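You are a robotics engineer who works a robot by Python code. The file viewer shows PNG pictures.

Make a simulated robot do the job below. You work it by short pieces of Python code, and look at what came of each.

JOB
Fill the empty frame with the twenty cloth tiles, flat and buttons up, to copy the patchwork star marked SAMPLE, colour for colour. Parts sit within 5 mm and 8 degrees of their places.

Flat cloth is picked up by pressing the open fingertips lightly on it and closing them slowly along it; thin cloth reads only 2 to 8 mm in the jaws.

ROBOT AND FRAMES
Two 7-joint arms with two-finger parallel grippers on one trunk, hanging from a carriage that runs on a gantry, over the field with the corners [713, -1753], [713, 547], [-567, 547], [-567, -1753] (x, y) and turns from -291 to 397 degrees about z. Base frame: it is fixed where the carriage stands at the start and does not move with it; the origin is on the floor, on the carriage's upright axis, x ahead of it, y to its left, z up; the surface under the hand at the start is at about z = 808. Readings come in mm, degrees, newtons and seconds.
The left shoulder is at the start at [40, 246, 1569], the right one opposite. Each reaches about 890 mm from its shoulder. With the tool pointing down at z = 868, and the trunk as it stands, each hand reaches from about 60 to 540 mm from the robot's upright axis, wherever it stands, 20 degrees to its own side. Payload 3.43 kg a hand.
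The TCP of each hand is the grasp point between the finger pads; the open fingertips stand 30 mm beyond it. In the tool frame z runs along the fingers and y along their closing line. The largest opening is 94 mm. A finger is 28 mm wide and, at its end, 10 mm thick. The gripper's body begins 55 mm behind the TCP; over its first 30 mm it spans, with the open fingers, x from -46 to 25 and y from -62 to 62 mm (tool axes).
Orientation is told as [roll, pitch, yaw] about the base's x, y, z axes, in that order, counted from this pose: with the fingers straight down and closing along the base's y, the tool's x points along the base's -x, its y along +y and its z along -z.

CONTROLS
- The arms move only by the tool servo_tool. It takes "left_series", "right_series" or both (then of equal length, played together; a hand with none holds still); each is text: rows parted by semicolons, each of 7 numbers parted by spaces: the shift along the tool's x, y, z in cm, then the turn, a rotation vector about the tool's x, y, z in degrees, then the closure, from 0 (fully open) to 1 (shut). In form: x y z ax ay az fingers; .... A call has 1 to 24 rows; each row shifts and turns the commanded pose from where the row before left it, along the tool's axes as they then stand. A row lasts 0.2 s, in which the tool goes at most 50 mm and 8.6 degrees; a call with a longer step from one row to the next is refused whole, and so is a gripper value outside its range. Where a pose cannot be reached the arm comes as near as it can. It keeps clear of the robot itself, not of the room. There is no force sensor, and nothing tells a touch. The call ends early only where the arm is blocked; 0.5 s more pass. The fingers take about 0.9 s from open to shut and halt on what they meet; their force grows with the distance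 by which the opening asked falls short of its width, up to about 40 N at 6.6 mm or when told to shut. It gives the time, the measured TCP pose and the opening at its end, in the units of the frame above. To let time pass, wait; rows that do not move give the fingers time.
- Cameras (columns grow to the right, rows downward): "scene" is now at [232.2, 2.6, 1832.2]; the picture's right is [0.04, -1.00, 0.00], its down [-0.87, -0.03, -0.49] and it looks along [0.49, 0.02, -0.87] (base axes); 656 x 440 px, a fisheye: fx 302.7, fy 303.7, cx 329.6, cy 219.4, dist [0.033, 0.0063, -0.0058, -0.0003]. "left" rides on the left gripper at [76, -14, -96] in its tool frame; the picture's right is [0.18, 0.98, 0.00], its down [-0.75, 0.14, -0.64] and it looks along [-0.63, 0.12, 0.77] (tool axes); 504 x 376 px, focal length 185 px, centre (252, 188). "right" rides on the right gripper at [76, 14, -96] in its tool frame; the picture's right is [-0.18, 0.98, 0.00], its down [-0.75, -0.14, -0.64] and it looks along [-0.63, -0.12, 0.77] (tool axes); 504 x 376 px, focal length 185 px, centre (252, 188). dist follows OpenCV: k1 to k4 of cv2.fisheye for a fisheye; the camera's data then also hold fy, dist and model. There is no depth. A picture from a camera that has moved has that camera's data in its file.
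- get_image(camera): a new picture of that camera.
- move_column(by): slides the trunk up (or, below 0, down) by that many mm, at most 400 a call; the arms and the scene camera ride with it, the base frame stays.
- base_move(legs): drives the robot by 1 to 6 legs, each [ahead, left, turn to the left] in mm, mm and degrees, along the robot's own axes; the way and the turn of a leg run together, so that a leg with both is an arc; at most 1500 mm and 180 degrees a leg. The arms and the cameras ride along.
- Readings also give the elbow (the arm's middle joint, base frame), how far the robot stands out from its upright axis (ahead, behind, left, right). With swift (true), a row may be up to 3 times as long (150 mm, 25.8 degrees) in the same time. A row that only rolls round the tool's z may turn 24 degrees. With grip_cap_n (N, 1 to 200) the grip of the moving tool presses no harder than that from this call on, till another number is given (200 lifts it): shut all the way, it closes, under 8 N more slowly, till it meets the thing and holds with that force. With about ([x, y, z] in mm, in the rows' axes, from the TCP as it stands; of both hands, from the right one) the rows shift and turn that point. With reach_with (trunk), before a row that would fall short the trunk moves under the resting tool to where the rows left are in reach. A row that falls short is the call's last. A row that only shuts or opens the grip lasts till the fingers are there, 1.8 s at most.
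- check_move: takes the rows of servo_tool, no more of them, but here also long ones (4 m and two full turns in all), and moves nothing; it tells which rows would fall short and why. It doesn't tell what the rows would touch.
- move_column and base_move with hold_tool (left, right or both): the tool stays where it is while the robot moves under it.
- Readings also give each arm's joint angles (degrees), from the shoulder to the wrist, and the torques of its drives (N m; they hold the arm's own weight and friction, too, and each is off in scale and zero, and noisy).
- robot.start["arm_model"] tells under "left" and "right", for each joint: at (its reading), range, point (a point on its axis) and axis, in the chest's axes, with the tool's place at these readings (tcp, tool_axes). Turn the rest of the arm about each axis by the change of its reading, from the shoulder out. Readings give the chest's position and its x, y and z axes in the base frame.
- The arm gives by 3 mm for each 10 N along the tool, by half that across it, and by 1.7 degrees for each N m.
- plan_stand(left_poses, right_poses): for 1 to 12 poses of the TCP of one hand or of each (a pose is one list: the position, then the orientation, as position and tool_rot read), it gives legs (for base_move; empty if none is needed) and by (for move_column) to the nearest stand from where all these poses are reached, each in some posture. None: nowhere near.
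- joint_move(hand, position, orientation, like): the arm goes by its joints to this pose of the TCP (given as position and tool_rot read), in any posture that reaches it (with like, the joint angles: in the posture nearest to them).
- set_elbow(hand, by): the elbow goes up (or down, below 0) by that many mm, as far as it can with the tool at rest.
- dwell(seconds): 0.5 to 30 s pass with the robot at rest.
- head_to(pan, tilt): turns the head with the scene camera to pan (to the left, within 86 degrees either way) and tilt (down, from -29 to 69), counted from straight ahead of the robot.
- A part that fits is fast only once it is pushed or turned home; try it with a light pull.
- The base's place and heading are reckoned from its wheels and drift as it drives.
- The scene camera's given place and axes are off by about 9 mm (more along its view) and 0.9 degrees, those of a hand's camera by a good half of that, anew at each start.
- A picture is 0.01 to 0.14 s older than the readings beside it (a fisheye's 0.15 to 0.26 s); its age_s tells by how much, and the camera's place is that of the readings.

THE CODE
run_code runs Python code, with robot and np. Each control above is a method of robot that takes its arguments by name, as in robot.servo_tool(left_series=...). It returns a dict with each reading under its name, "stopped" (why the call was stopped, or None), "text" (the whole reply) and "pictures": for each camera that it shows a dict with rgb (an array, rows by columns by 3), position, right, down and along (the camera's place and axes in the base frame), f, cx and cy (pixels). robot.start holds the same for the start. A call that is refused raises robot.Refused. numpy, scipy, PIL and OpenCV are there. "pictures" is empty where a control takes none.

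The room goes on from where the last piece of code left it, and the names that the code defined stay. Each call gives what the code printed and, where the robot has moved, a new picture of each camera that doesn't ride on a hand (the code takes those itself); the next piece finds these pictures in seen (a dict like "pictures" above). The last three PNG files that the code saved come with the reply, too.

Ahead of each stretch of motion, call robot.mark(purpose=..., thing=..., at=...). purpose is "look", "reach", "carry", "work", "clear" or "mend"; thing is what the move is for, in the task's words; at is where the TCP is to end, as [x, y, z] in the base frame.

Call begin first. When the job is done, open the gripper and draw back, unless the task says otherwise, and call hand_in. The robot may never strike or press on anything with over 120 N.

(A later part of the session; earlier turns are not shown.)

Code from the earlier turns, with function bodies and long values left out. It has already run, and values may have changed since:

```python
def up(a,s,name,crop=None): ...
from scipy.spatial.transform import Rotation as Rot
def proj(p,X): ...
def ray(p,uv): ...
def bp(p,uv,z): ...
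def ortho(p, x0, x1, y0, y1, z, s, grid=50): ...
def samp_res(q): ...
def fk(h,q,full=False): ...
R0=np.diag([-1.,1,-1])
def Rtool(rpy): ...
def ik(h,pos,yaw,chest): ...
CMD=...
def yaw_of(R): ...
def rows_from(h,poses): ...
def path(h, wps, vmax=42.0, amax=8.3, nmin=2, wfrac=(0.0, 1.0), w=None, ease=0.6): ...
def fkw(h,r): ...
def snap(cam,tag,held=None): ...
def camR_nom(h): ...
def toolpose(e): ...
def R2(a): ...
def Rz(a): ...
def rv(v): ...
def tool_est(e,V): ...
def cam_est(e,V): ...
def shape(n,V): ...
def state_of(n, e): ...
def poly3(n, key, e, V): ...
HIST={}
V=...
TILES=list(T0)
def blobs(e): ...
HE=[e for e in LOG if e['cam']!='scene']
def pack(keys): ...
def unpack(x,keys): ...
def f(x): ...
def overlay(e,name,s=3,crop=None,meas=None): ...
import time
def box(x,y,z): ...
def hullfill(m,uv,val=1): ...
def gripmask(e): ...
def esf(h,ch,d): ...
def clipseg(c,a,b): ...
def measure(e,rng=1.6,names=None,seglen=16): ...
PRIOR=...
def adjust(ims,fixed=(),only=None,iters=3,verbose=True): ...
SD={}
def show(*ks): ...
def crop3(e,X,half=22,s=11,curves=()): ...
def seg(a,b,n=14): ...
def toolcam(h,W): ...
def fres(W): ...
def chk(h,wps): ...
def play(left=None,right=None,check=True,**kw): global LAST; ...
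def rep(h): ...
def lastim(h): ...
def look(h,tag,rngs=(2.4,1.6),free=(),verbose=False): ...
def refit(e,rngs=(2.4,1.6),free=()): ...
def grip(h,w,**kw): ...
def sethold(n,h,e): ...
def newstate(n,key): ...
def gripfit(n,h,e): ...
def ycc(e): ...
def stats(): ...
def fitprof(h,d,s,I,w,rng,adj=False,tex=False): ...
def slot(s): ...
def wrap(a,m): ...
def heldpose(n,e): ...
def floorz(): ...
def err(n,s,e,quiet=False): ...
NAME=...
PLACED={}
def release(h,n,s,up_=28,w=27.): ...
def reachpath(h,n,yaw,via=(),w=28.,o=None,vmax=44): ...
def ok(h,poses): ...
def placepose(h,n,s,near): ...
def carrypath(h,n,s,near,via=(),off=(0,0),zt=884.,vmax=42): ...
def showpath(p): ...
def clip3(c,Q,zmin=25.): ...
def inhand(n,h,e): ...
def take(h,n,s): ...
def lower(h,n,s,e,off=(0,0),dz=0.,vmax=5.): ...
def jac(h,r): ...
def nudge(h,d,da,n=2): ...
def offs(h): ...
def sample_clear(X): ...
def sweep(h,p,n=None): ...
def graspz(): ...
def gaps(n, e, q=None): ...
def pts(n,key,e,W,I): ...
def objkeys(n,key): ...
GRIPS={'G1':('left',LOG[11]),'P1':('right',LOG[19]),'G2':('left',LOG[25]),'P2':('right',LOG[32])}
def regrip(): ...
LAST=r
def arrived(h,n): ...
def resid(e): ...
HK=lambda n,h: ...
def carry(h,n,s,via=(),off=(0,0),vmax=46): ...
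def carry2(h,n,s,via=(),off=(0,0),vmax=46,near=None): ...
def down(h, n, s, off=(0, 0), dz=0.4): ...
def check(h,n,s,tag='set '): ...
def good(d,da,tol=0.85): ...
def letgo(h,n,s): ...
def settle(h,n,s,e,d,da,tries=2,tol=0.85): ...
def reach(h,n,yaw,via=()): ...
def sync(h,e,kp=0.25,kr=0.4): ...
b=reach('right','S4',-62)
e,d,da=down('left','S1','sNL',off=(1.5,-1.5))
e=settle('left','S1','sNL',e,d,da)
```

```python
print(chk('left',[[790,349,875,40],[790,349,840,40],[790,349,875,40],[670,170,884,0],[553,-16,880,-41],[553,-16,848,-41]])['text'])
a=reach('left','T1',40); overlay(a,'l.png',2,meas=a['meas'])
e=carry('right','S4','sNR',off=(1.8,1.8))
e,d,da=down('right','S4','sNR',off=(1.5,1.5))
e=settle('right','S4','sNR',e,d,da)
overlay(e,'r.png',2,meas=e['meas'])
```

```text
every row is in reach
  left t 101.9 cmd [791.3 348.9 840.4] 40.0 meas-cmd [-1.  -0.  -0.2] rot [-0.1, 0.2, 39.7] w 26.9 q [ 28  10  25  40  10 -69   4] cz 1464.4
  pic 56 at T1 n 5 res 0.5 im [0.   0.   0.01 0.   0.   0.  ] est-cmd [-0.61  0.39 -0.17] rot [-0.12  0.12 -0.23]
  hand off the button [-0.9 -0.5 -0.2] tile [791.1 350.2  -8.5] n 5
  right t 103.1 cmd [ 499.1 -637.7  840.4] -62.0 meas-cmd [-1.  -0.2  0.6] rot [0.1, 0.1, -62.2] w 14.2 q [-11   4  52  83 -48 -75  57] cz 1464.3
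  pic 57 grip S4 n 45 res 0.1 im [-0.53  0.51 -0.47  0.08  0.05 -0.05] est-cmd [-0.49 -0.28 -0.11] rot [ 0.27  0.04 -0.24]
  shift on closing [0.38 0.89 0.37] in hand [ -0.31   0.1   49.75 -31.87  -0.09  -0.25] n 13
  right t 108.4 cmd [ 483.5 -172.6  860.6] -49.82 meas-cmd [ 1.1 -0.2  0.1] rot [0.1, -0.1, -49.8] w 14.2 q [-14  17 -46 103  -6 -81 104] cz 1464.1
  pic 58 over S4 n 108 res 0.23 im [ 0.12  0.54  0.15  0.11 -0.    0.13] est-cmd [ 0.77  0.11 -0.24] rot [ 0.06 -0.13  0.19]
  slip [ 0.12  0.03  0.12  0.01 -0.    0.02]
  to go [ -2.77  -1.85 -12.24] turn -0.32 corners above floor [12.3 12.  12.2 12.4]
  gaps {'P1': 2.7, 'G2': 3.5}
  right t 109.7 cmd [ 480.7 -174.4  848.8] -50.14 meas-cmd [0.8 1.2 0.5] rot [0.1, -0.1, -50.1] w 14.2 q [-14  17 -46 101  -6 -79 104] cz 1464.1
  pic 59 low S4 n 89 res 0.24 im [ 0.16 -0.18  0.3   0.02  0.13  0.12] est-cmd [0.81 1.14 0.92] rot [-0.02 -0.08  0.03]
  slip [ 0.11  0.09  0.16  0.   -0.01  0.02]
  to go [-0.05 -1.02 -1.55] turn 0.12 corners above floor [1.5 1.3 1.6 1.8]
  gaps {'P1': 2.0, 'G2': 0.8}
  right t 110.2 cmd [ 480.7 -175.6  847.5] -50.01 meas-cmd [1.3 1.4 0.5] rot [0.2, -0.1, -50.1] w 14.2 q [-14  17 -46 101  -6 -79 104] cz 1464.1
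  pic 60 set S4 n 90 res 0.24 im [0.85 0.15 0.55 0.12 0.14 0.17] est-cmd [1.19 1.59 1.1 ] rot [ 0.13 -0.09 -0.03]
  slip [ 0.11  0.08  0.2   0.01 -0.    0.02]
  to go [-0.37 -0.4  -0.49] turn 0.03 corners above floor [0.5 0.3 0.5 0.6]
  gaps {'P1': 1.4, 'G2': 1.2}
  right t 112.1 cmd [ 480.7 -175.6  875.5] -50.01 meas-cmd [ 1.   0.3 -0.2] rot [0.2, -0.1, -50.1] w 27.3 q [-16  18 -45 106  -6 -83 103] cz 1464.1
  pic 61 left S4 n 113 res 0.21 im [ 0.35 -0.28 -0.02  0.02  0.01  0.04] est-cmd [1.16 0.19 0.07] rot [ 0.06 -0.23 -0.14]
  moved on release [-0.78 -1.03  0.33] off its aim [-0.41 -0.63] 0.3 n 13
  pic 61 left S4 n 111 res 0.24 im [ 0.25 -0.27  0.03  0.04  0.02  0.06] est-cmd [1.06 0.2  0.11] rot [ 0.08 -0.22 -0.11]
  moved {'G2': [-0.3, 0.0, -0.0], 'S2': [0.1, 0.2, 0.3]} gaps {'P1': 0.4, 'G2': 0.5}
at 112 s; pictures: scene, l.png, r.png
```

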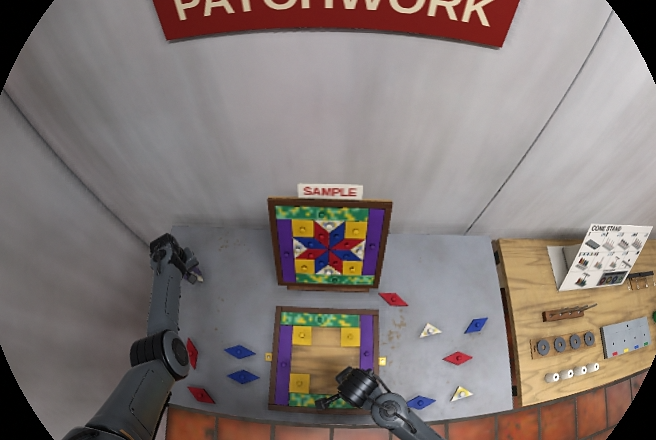

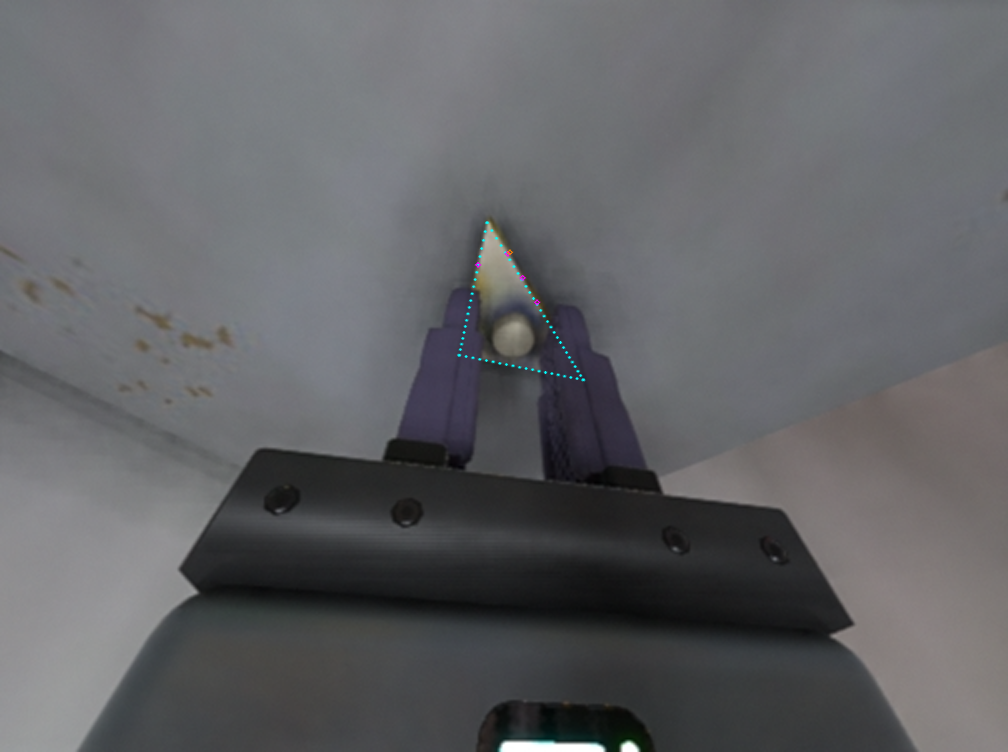

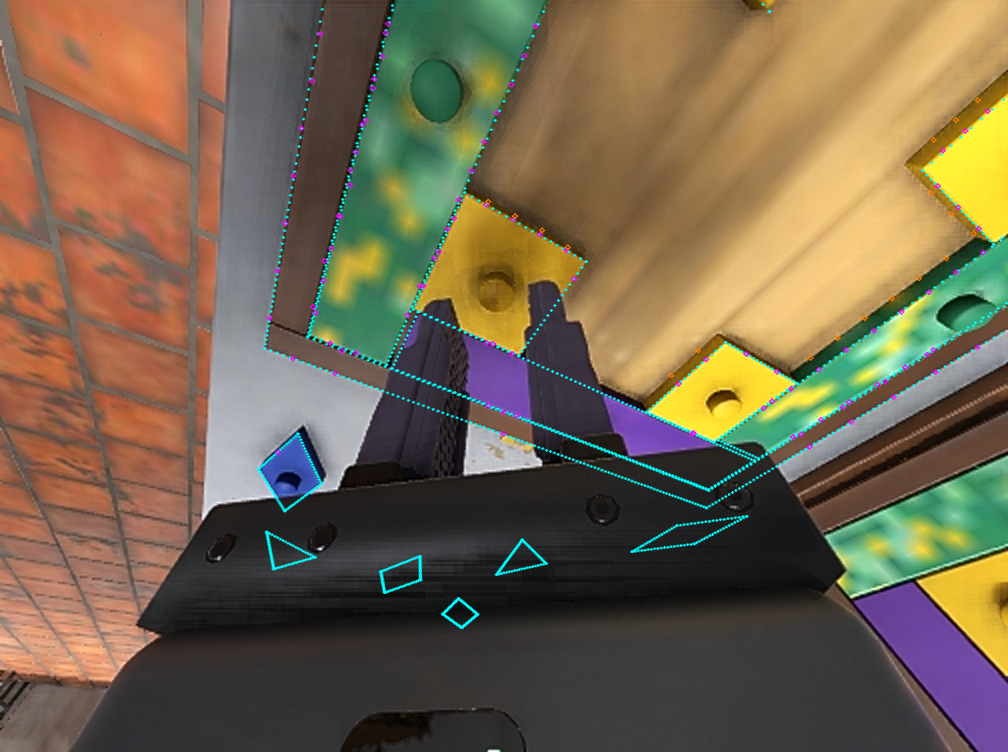

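```python
def tablefit(e=None,ns=None):
    ns=ns or [n for n in TILES if n not in HIST]
    ims=[x for x in HE if any(m['key'] in ns for m in x['meas'])]
    adjust(ims,only=lambda k:k in ns or (e is not None and k=='im%d'%e['idx']),iters=2,verbose=False)
def arrived(h,n):
    e=look(h,'at '+n,rngs=(3.,2.),free=[n]); tablefit(e); e['meas']=measure(e,1.6); tablefit(e,[n]); P,R=tool_est(e,V)
    o=(R@R0).T@(P-np.r_[V[n][:2],graspz()]); print('  hand off the button',o.round(1),'tile',V[n].round(1),SD[n].round(2),'n',sum(m['n']==n for m in e['meas'])); return e
YOFF={'left':-0.3,'right':0.0}
def take(h,n,s):
    t=slot(s); robot.mark(purpose='carry',thing=NAME[n[0]],at=[*t[:2].round(1).tolist(),round(floorz()+40,1)])
    grip(h,0.,grip_cap_n=25)
    w=LAST[h+'_gripper_width']; assert 12<w<16.5,w
    e=snap(h,'grip '+n); V['im%d'%e['idx']]=np.zeros(6); HE.append(e); k2=n+'@t'; V[k2]=V[n].copy(); HIST[n]=[(e['idx'],k2)]
    for rng in(2.4,1.8,1.6):
        P,R=tool_est(e,V); yv=R[:2,1]; mu=V[n].copy(); mu[:2]+=yv*((P[:2]-V[n][:2])@yv+YOFF[h]); PRIOR[k2]=(mu,[.45,.45,.4])
        if rng==2.4: V[k2]=mu.copy()
        e['meas']=measure(e,rng,seglen=12); adjust([e],only=lambda k:k in('im%d'%e['idx'],k2),iters=3,verbose=False)
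    key=inhand(n,h,e); PRIOR[key]=(V[key].copy(),[.3,.3,.35,.15,.15,.25]); newstate(n,key); print('  shift on closing',(V[k2]-V[n]).round(2),'in hand',V[key].round(2),'n',sum(m['n']==n for m in e['meas']))
    sync(h,e); return key
adjust(HE,iters=2); regrip(); show('he_left','he_right','frame','T1','T2','T3','T4')
b=reach('right','T4',-25); overlay(b,'r.png',2,meas=b['meas'])
take('left','T1','tL'); GRIPS['T1']=('left',lastim('left'))
e=carry2('left','T1','tL',off=(0,-2.),near=-41)
overlay(e,'l.png',4,crop=(100,40,420,260),meas=e['meas'])
```

```text
n 5738 median |res| px 0.152 last step 0.234
he_left [ 1.1  -2.8   3.34  0.43 -0.22  0.01  0.23] +- [0.16 0.11 0.13 0.02 0.03 0.02 0.14]
he_right [-1.43  3.05  4.64 -0.12 -0.33  0.28  0.21] +- [0.15 0.11 0.13 0.02 0.03 0.02 0.12]
frame [ 553.08 -102.93   -0.06] +- [0.08 0.08 0.02]
T1 [791.22 349.15  -9.2 ] +- [0.24 0.32 0.18]
T2 [ 387.33  415.98 -123.57] +- [0.7  0.55 0.5 ]
T3 [ 641.05 -421.85   11.08] +- [0.16 0.18 0.14]
T4 [ 438.48 -513.7    11.29] +- [0.22 0.29 0.21]
  right t 115.3 cmd [ 438.5 -513.7  840.2] -25.0 meas-cmd [1.4 0.5 0.2] rot [0.0, -0.1, -24.8] w 27.2 q [-37  19  19 101 -53 -57  67] cz 1463.7
  pic 62 at T4 n 34 res 0.18 im [-0.11 -0.26  0.13  0.01 -0.01 -0.09] est-cmd [ 0.81 -0.2   0.16] rot [-0.03 -0.06  0.1 ]
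  hand off the button [ 0.8  0.5 -0.1] tile [ 438.4 -513.8   11.2] [0.07 0.12 0.17] n 7
  left t 116.4 cmd [791.3 348.9 840.4] 40.0 meas-cmd [-0.5  0.5 -0.2] rot [-0.1, -0.1, 40.3] w 14.2 q [ 28  10  25  40  10 -69   4] cz 1464.0
  shift on closing [0.25 0.1  0.15] in hand [  0.44  -0.55 -49.34 -31.59   0.07   0.1 ] n 7
  left t 121.1 cmd [553.2 -17.6 860.3] -40.72 meas-cmd [-0.3 -0.8  0.4] rot [-0.2, 0.3, -40.5] w 14.2 q [-15   9 -31 100  -2 -82  -6] cz 1464.1
  pic 64 over T1 n 163 res 0.25 im [-0.02  0.24  0.01  0.01  0.02 -0.09] est-cmd [-0.49 -0.25  0.11] rot [0.1  0.3  0.05]
  slip [ 0.18 -0.12  0.17  0.01 -0.01 -0.  ]
  to go [  0.64   2.37 -12.55] turn -0.21 corners above floor [12.5 12.4 12.8]
  gaps {'P2': 3.4, 'S2': 4.2, 'S1': 3.4}
at 121 s; pictures: scene, r.png, l.png
```

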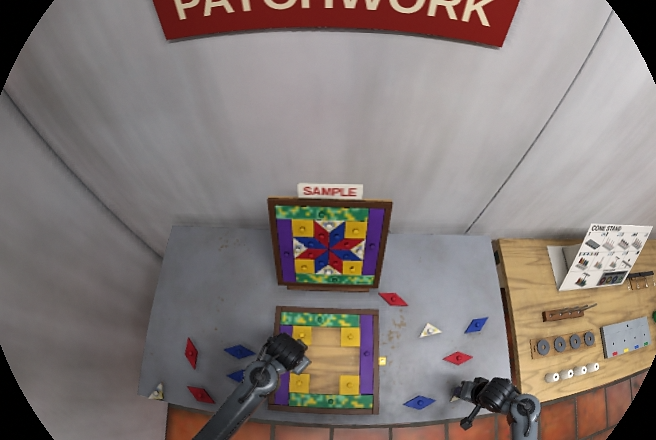

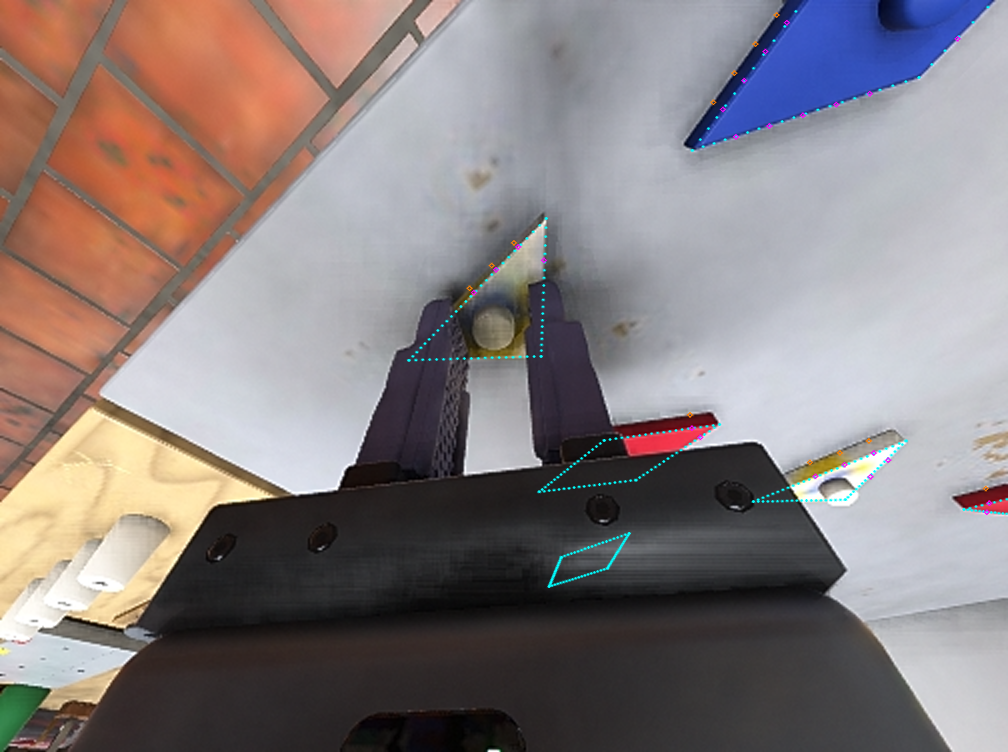

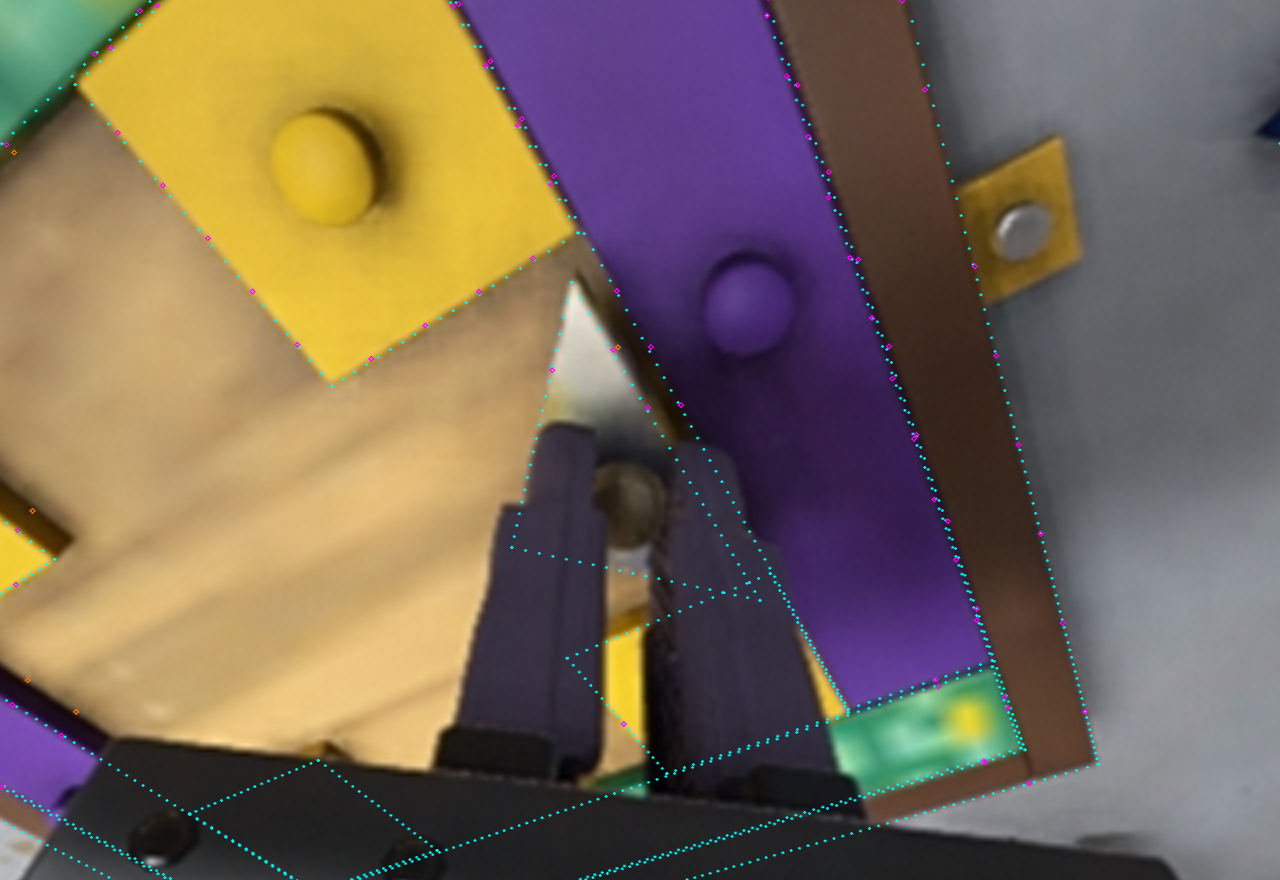

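```python
e,d,da=down('left','T1','tL',off=(0,-1.5),dz=0.1)
e=settle('left','T1','tL',e,d,da)
overlay(e,'l.png',4,crop=(100,40,420,260),meas=e['meas'])
for y in (60,75,90): print(y,chk('left',[[470,200,884,y/2],[387,416,875,y],[387,416,840,y],[387,416,875,y],[510,160,884,y-28],[639,-103,880,y-56],[639,-103,848,y-56]])['text'][:200])
```

```text
left t 122.2 cmd [553.8 -15.3 847.8] -40.93 meas-cmd [-1.4  0.1  0.1] rot [-0.1, 0.2, -41.0] w 14.2 q [-15   9 -30  98  -2 -80  -7] cz 1464.1
  pic 65 low T1 n 146 res 0.25 im [ 0.55  0.57  0.62 -0.06  0.02 -0.06] est-cmd [-0.65  0.    0.7 ] rot [-0.07  0.21 -0.17]
  slip [ 0.    0.03 -0.04  0.    0.   -0.  ]
  to go [ 0.15 -0.36 -0.68] turn 0.42 corners above floor [0.7 0.5 0.9]
  gaps {'P2': 0.4, 'S2': 3.6, 'S1': 4.0}
  left t 123.9 cmd [553.8 -15.3 875.8] -40.93 meas-cmd [-0.2 -0.2 -0.2] rot [-0.1, 0.2, -41.0] w 27.1 q [-16   9 -30 103  -3 -84  -7] cz 1464.0
  pic 66 left T1 n 163 res 0.3 im [ 1.22 -0.06 -0.92  0.04  0.01 -0.02] est-cmd [ 0.41 -0.22 -0.52] rot [-0.02  0.21 -0.14]
  moved on release [-0.07  0.13  0.58] off its aim [-0.22  0.48] 0.16 n 6
  pic 66 left T1 n 166 res 0.23 im [ 1.18  0.03 -0.93  0.01  0.01 -0.04] est-cmd [ 0.37 -0.13 -0.53] rot [-0.04  0.22 -0.16]
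  moved {'P1': [-0.2, -0.3, 0.1], 'S2': [-0.2, -0.1, -0.3], 'S1': [-0.3, 0.2, -0.1]} gaps {'P2': 0.2, 'S2': 3.8, 'S1': 4.0}
60 every row is in reach
75 every row is in reach
90 every row is in reach
at 124 s; pictures: scene, l.png
```

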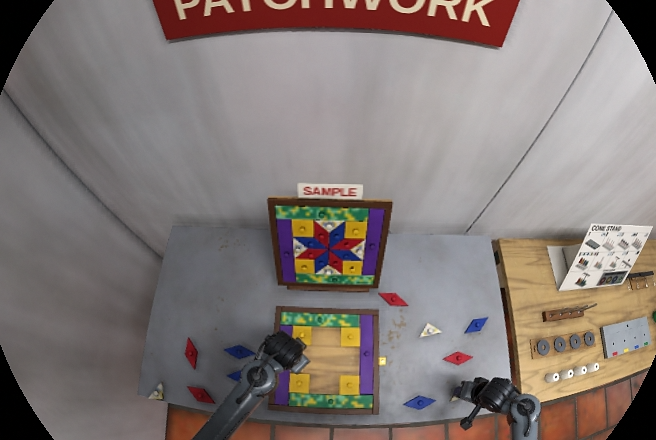

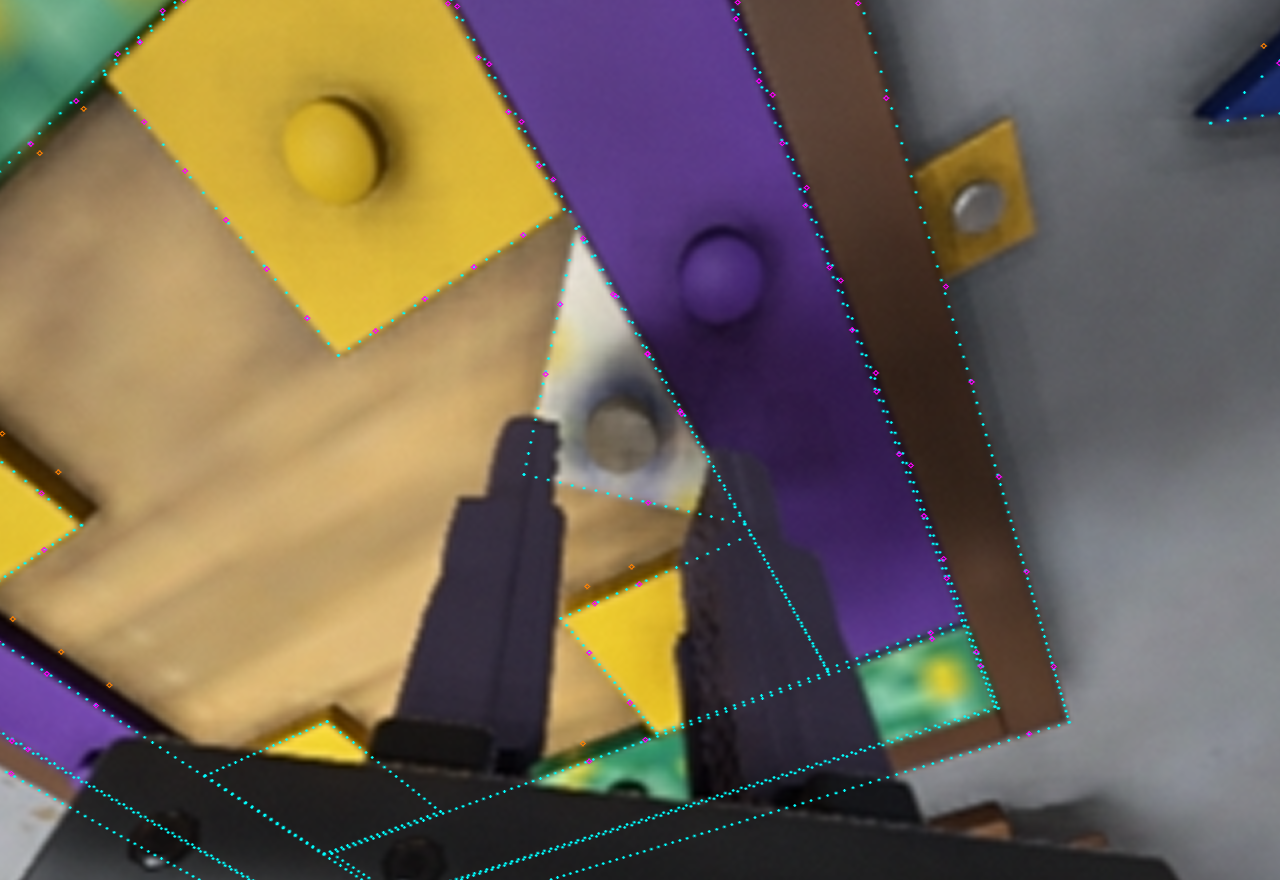

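```python
a=reach('left','T2',56,via=[[475,190,884,6]]); overlay(a,'l.png',2,meas=a['meas'])
e=carry('right','T4','tN',off=(1.8,0))
e,d,da=down('right','T4','tN',off=(1.5,0),dz=0.1)
e=settle('right','T4','tN',e,d,da)
overlay(e,'r.png',4,crop=(90,20,410,260),meas=e['meas'])
```

```text
left t 130.8 cmd [387.3 416.  840.2] 56.0 meas-cmd [-1.4  2.3  0.6] rot [0.1, 0.3, 56.2] w 27.1 q [-18  -3  67  89 -56 -72  45] cz 1463.9
  pic 67 at T2 n 12 res 0.23 im [ 0.44 -0.68  0.45 -0.03 -0.02 -0.01] est-cmd [-0.73  1.69  1.19] rot [-0.22  0.26  0.17]
  hand off the button [0.8 1.3 1.2] tile [ 387.2  416.2 -123.6] [0.37 0.28 0.48] n 3
  right t 132.0 cmd [ 438.5 -513.7  840.2] -25.0 meas-cmd [1.2 0.4 0.6] rot [0.0, 0.0, -24.8] w 13.7 q [-36  19  19 101 -53 -57  67] cz 1463.9
  shift on closing [-0.09  0.08 -0.32] in hand [ -0.71   0.07  35.73 -32.24   0.03  -0.05] n 8
  right t 136.4 cmd [ 468.8 -103.3  860.9] -35.79 meas-cmd [ 0.9 -1.4  0.3] rot [-0.1, 0.2, -35.8] w 13.7 q [ -7  13 -57  97  -9 -83 102] cz 1464.1
  pic 69 over T4 n 161 res 0.26 im [-0.89 -0.12  1.53  0.08  0.07 -0.08] est-cmd [-0.67 -1.48  1.65] rot [ 0.05  0.23 -0.06]
  slip [-0.13  0.22 -0.15 -0.01  0.01  0.01]
  to go [ -1.     1.19 -14.08] turn 0.21 corners above floor [14.  14.2 14.1]
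  gaps {'G2': 2.0, 'S4': 3.5}
  right t 137.4 cmd [ 467.8 -102.1  846.9] -35.58 meas-cmd [-0.1  0.2  2.2] rot [-0.1, 0.2, -35.8] w 13.7 q [ -6  12 -58  94  -8 -81 102] cz 1464.3
  pic 70 low T4 n 155 res 0.27 im [ 0.48 -0.12  0.51  0.11  0.09  0.01] est-cmd [0.05 0.1  1.93] rot [ 0.09  0.21 -0.26]
  slip [ 0.07  0.18 -0.23  0.01  0.01  0.02]
  to go [-0.87 -1.46 -0.39] turn 0.28 corners above floor [0.3 0.5 0.4]
  gaps {'G2': 1.9, 'S1': 3.1}
  right t 137.9 cmd [ 466.8 -103.8  846.8] -35.3 meas-cmd [0.8 1.8 2.3] rot [0.1, 0.0, -35.4] w 13.7 q [ -6  12 -58  94  -8 -80 102] cz 1464.1
  pic 71 set T4 n 152 res 0.27 im [-0.13 -0.08 -0.27  0.09  0.13 -0.1 ] est-cmd [1.03 1.68 2.1 ] rot [ 0.19  0.11 -0.19]
  slip [ 0.06  0.13 -0.07  0.01  0.01  0.01]
  to go [-0.89 -1.4  -0.47] turn -0.24 corners above floor [0.4 0.6 0.3]
  gaps {'G2': 1.8, 'S1': 3.3}
  right t 138.6 cmd [ 465.8 -105.4  846.7] -35.54 meas-cmd [1.2 2.  1.9] rot [0.1, 0.0, -35.4] w 13.7 q [ -6  13 -58  95  -8 -80 102] cz 1464.1
  pic 72 set T4 n 154 res 0.26 im [0.4  0.17 0.34 0.09 0.1  0.01] est-cmd [1.42 1.99 2.22] rot [0.23 0.06 0.19]
  slip [ 0.09  0.31  0.18  0.01 -0.01 -0.02]
  to go [-0.42 -0.24 -0.43] turn -0.62 corners above floor [0.4 0.6 0.3]
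  gaps {'G2': 1.1}
  right t 140.3 cmd [ 465.8 -105.4  874.7] -35.54 meas-cmd [ 0.3  0.3 -1.3] rot [0.1, 0.1, -35.4] w 27.0 q [ -8  13 -57 100  -8 -84 101] cz 1464.1
  pic 73 left T4 n 162 res 0.25 im [-0.14 -0.11  0.8   0.12  0.1  -0.01] est-cmd [-0.74  0.06 -0.2 ] rot [0.27 0.12 0.15]
  moved on release [-0.42 -1.04 -0.07] off its aim [-0.01 -0.8 ] 0.55 n 7
  pic 73 left T4 n 163 res 0.17 im [-0.18 -0.22  0.65  0.1   0.05  0.03] est-cmd [-0.78 -0.05 -0.35] rot [0.26 0.06 0.19]
  moved {'P2': [-0.1, -0.0, 0.3], 'S2': [-0.3, -0.1, -0.1], 'S1': [-0.1, -0.1, 0.3]} gaps {'G2': 0.5, 'S4': 3.7}
at 140 s; pictures: scene, l.png, r.png
```

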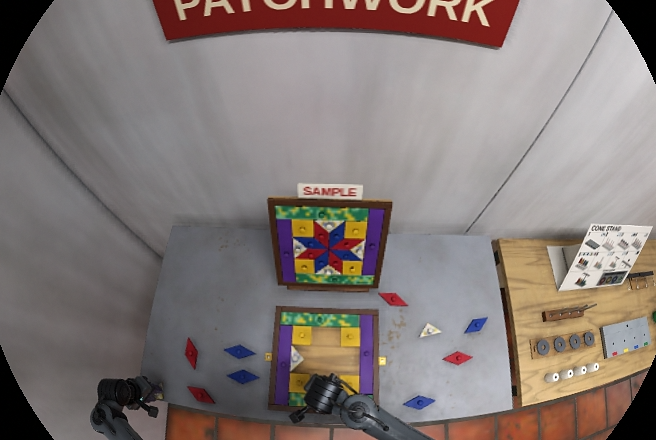

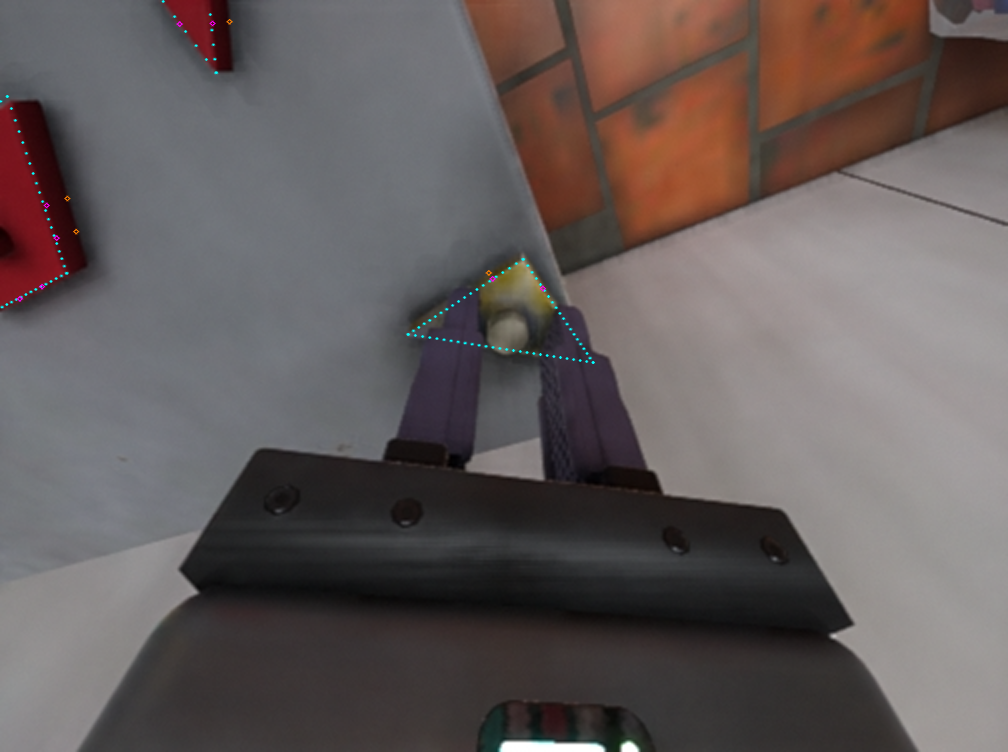

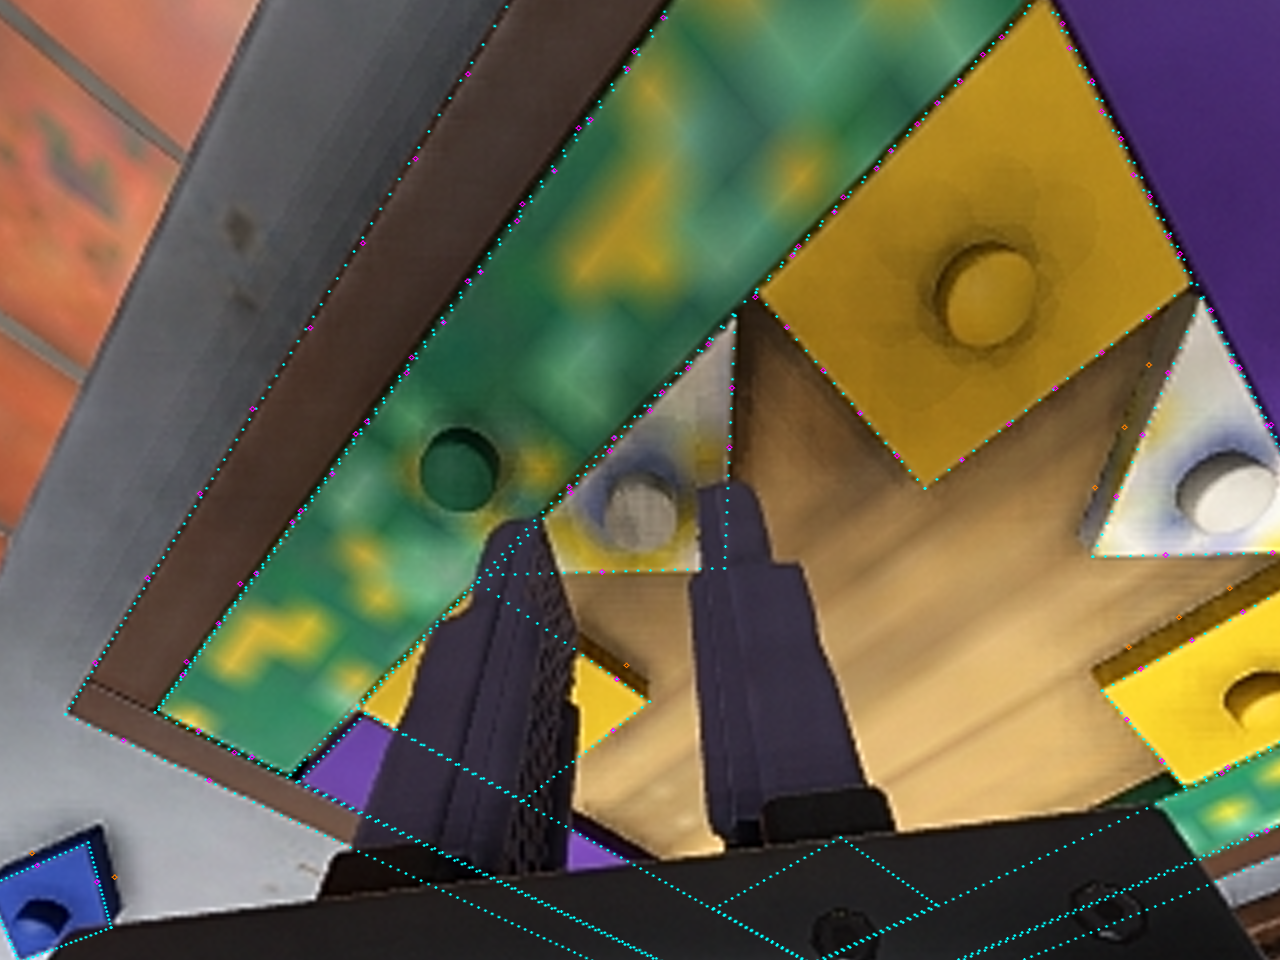

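```python
IMSIG=np.array([.8,.8,.7,.1,.1,.12])
def look(h,tag,rngs=(2.4,1.6),free=(),verbose=False):
    time.sleep(0.7)
    e=snap(h,tag); V['im%d'%e['idx']]=np.zeros(6); HE.append(e)
    refit(e,rngs,free); return e
print(chk('right',[[560,-280,884,-45],[641,-422,875,-55],[641,-422,840,-55],[641,-422,875,-55],[600,-310,884,-15],[553,-189,880,24],[553,-189,848,24]])['text'][:200])
b=reach('right','T3',-55); overlay(b,'r.png',2,meas=b['meas'])
take('left','T2','tF'); GRIPS['T2']=('left',lastim('left'))
e=carry2('left','T2','tF',off=(-1.8,0),near=0)
e,d,da=down('left','T2','tF',off=(-1.5,0),dz=0.1)
e=settle('left','T2','tF',e,d,da)
overlay(e,'l.png',4,crop=(90,20,410,260),meas=e['meas'])
```

```text
every row is in reach
  right t 143.6 cmd [ 641.1 -421.8  840.2] -55.0 meas-cmd [ 1.  -2.   1.3] rot [-0.3, -0.1, -54.7] w 27.0 q [ -7   4  10  86 -27 -79  71] cz 1463.7
  pic 74 at T3 n 34 res 0.05 im [-0.47  0.52 -0.14  0.    0.   -0.08] est-cmd [ 0.57 -1.08  0.69] rot [-0.25  0.21  0.27]
  hand off the button [ 1.3 -0.4  0.7] tile [ 641.1 -421.8   11. ] [0.06 0.09 0.12] n 6
  left t 144.9 cmd [387.3 416.  840.2] 56.0 meas-cmd [-0.3  1.8  0.2] rot [0.1, 0.3, 56.2] w 14.0 q [-18  -3  68  89 -56 -72  45] cz 1463.7
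  shift on closing [-1.32  0.95 -0.05] in hand [  -0.8     0.08 -179.84  -32.63   -0.09   -0.29] n 3
  left t 151.4 cmd [ 638.7 -103.1  861.3] -0.23 meas-cmd [-0.1  1.1 -0.1] rot [-0.1, -0.2, -0.3] w 14.0 q [  5   1 -35  79 -29 -82  64] cz 1463.8
  pic 76 over T2 n 186 res 0.16 im [-0.67 -0.3  -0.05 -0.02 -0.02 -0.02] est-cmd [-1.36  0.55 -0.26] rot [-0.12 -0.18 -0.13]
  slip [-0.12 -0.2   0.04 -0.02 -0.   -0.  ]
  to go [  3.11  -0.25 -12.16] turn 0.09 corners above floor [11.9 12.4 12.1]
  gaps {'G1': 4.1, 'S2': 4.1}
  left t 152.4 cmd [ 641.8 -103.4  849.2] -0.14 meas-cmd [-2.2  0.8  0.2] rot [0.0, 0.1, -0.3] w 14.0 q [  7   1 -36  76 -28 -79  64] cz 1463.9
  pic 77 low T2 n 185 res 0.15 im [-0.32 -0.38 -0.81 -0.08 -0.09 -0.03] est-cmd [-2.7  -0.33 -0.29] rot [-0.08 -0.04 -0.22]
  slip [-0.02 -0.11  0.02 -0.01  0.   -0.  ]
  to go [ 1.34  0.76 -0.08] turn 0.1 corners above floor [-0.1  0.3  0. ]
  gaps {'G1': 2.3, 'S3': 3.6}
  left t 152.9 cmd [ 643.3 -102.5  849.2] -0.03 meas-cmd [-2.  -1.   1.3] rot [-0.1, 0.1, -0.3] w 14.0 q [  7   1 -36  76 -28 -79  63] cz 1463.8
  pic 78 set T2 n 185 res 0.14 im [-0.74 -0.48 -0.06  0.01 -0.09 -0.02] est-cmd [-3.25 -1.14 -0.19] rot [-0.13 -0.06 -0.33]
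  slip [-0.02 -0.1   0.02 -0.01  0.   -0.  ]
  to go [ 0.33  0.72 -0.18] turn 0.11 corners above floor [0.  0.4 0.1]
  gaps {'G1': 1.2, 'S3': 3.7}
  left t 154.7 cmd [ 643.3 -102.5  877.2] -0.03 meas-cmd [-1.8  0.6 -0.3] rot [0.0, 0.0, -0.3] w 27.1 q [  5   0 -32  81 -30 -84  63] cz 1463.8
  pic 79 left T2 n 182 res 0.15 im [-0.81  0.38 -0.15 -0.04 -0.1  -0.02] est-cmd [-1.67  0.42 -0.47] rot [-0.13 -0.08 -0.33]
  moved on release [0.61 0.28 0.08] off its aim [ 0.28 -0.44] -0.03 n 8
  pic 79 left T2 n 185 res 0.12 im [-0.78  0.4  -0.16 -0.05 -0.09 -0.03] est-cmd [-1.64  0.44 -0.48] rot [-0.14 -0.07 -0.34]
  moved {'P2': [0.3, 0.1, -0.1], 'S2': [0.1, 0.1, 0.3], 'T2': [0.2, 0.2, 0.4]} gaps {'G1': 0.2, 'S3': 4.2}
at 155 s; pictures: scene, r.png, l.png
```

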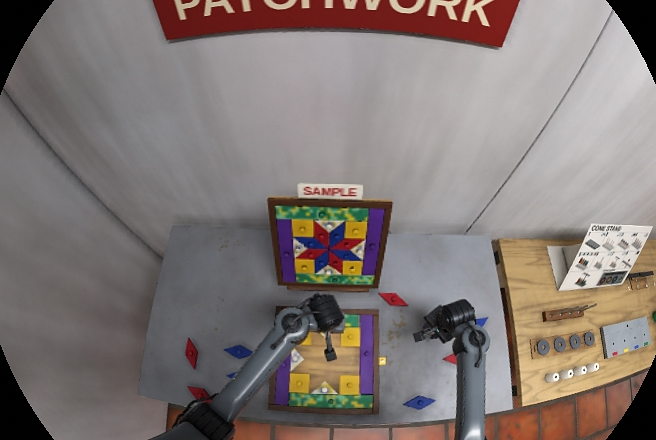

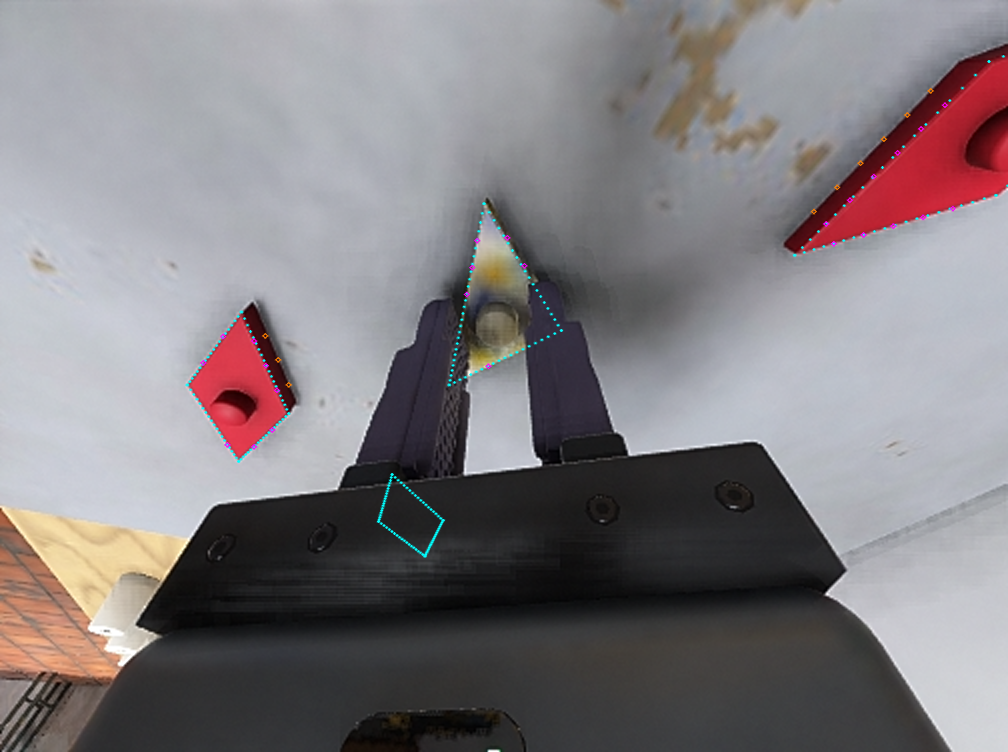

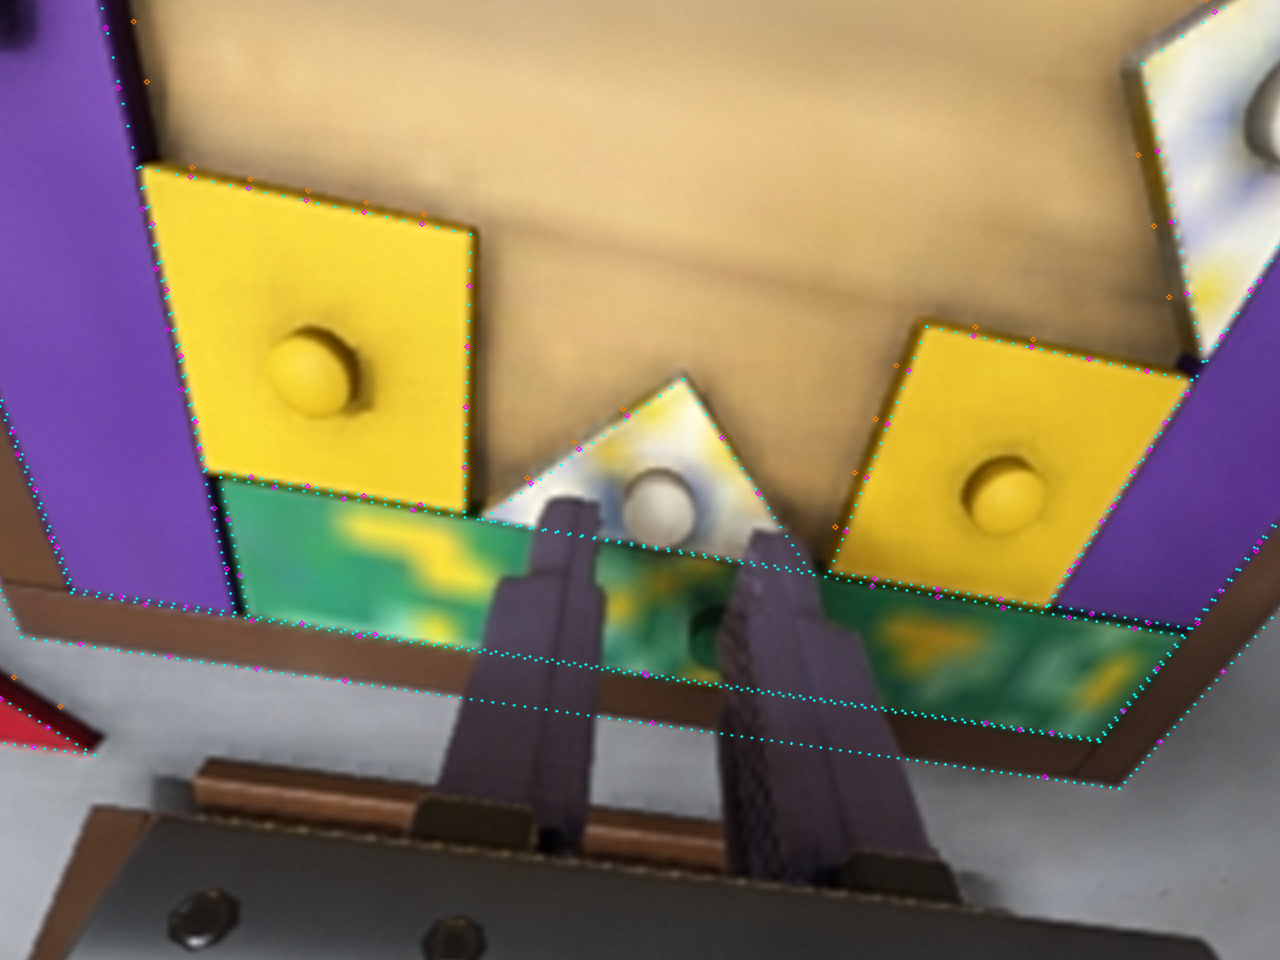

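```python
def look(h,tag,rngs=(2.4,1.6),free=(),verbose=False):
    e=snap(h,tag); V['im%d'%e['idx']]=np.zeros(6); HE.append(e)
    refit(e,rngs,free); return e
def nudge(h,d,da,n=2):
    c=CMD[h]; return play(**{h:[(c['p']+d*k,Rz(da*k)@c['R'],0.) for k in(0.8,1,1)]},check=False)
def settle(h,n,s,e,d,da,tries=2,tol=0.95):
    for i in range(tries):
        if good(d,da,tol) or d[2]<-2.5: break
        nudge(h,np.r_[d[:2],d[2]+0.2],da); e,d,da=check(h,n,s)
    if good(d,da,tol+0.15): e=letgo(h,n,s)
    else: print('NOT RELEASED')
    return e
a=reach('left','R1',25); overlay(a,'l.png',2,meas=a['meas'])
take('right','T3','tR'); GRIPS['T3']=('right',lastim('right'))
e=carry2('right','T3','tR',off=(0,1.5),near=24)
e,d,da=down('right','T3','tR',off=(0,1.5),dz=0.2)
e=settle('right','T3','tR',e,d,da)
overlay(e,'r.png',4,crop=(90,20,410,260),meas=e['meas'])
```

```text
left t 158.6 cmd [534.2 314.4 840.2] 25.0 meas-cmd [-0.   1.6  2.1] rot [-0.1, 0.0, 25.0] w 27.1 q [-17   2  36  92 -48 -74  38] cz 1463.6
  pic 80 at R1 n 30 res 0.16 im [-0.71 -0.46 -0.18  0.   -0.01 -0.01] est-cmd [-1.21  0.41  2.12] rot [-0.02 -0.07 -0.01]
  hand off the button [-1.   0.6  2. ] tile [534.2 314.4  20.5] [0.1  0.05 0.07] n 11
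  right t 159.6 cmd [ 641.1 -421.8  840.2] -55.0 meas-cmd [ 0.8 -2.   1.4] rot [-0.3, -0.1, -55.2] w 14.2 q [ -7   4  10  86 -27 -79  72] cz 1463.6
  shift on closing [-0.25 -0.03 -0.12] in hand [ -1.54   0.22  66.08 -33.04   0.25   0.06] n 6
  right t 164.2 cmd [ 554.5 -187.6  861.7] 23.85 meas-cmd [ 0.3  0.9 -2. ] rot [-0.2, 0.0, 23.8] w 14.2 q [ -5  12 -34  94 -45 -81  55] cz 1463.5
  pic 82 over T3 n 138 res 0.28 im [ 0.48  0.42  0.4  -0.09  0.01  0.  ] est-cmd [ 0.42  1.23 -0.9 ] rot [-0.25 -0.04 -0.02]
  slip [-0.03 -0.05 -0.01 -0.   -0.   -0.  ]
  to go [ -0.43  -2.53 -11.54] turn 0.03 corners above floor [11.5 11.6 11.5]
  gaps {'P1': 3.6, 'S3': 3.1}
  right t 165.3 cmd [ 554.1 -190.1  850.4] 23.88 meas-cmd [ 0.7 -0.1 -1. ] rot [0.0, 0.0, 23.7] w 14.2 q [ -4  13 -35  93 -43 -78  55] cz 1463.5
  pic 83 low T3 n 135 res 0.25 im [ 0.57  0.91  0.12 -0.15  0.    0.13] est-cmd [ 0.41  0.96 -0.1 ] rot [-0.19  0.07 -0.05]
  slip [-0.03 -0.02 -0.   -0.   -0.   -0.  ]
  to go [ 0.11  0.2  -1.  ] turn 0.02 corners above floor [1.  1.1 0.8]
  gaps {'P1': 0.9, 'S3': 3.6, 'S4': 4.1}
  right t 167.0 cmd [ 554.1 -190.1  878.4] 23.88 meas-cmd [-0.7 -0.3 -1.7] rot [0.0, -0.1, 23.7] w 27.1 q [ -8  10 -29  98 -48 -84  54] cz 1463.5
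  pic 84 left T3 n 149 res 0.2 im [ 0.97  0.5   0.18 -0.1   0.08 -0.02] est-cmd [ 0.04 -0.29 -0.22] rot [-0.07  0.05 -0.13]
  moved on release [-0.12 -0.01  0.18] off its aim [-0.22 -0.21] 0.16 n 7
  pic 84 left T3 n 151 res 0.15 im [ 0.75  0.39  0.2  -0.08  0.05 -0.07] est-cmd [-0.19 -0.4  -0.2 ] rot [-0.05  0.02 -0.19]
  moved {'S3': [0.3, 0.0, 0.2], 'S4': [-0.1, -0.1, -0.3], 'T4': [0.0, -0.4, -0.4]} gaps {'P1': 0.6, 'S3': 4.2, 'S4': 4.1}
at 167 s; pictures: scene, l.png, r.png
```

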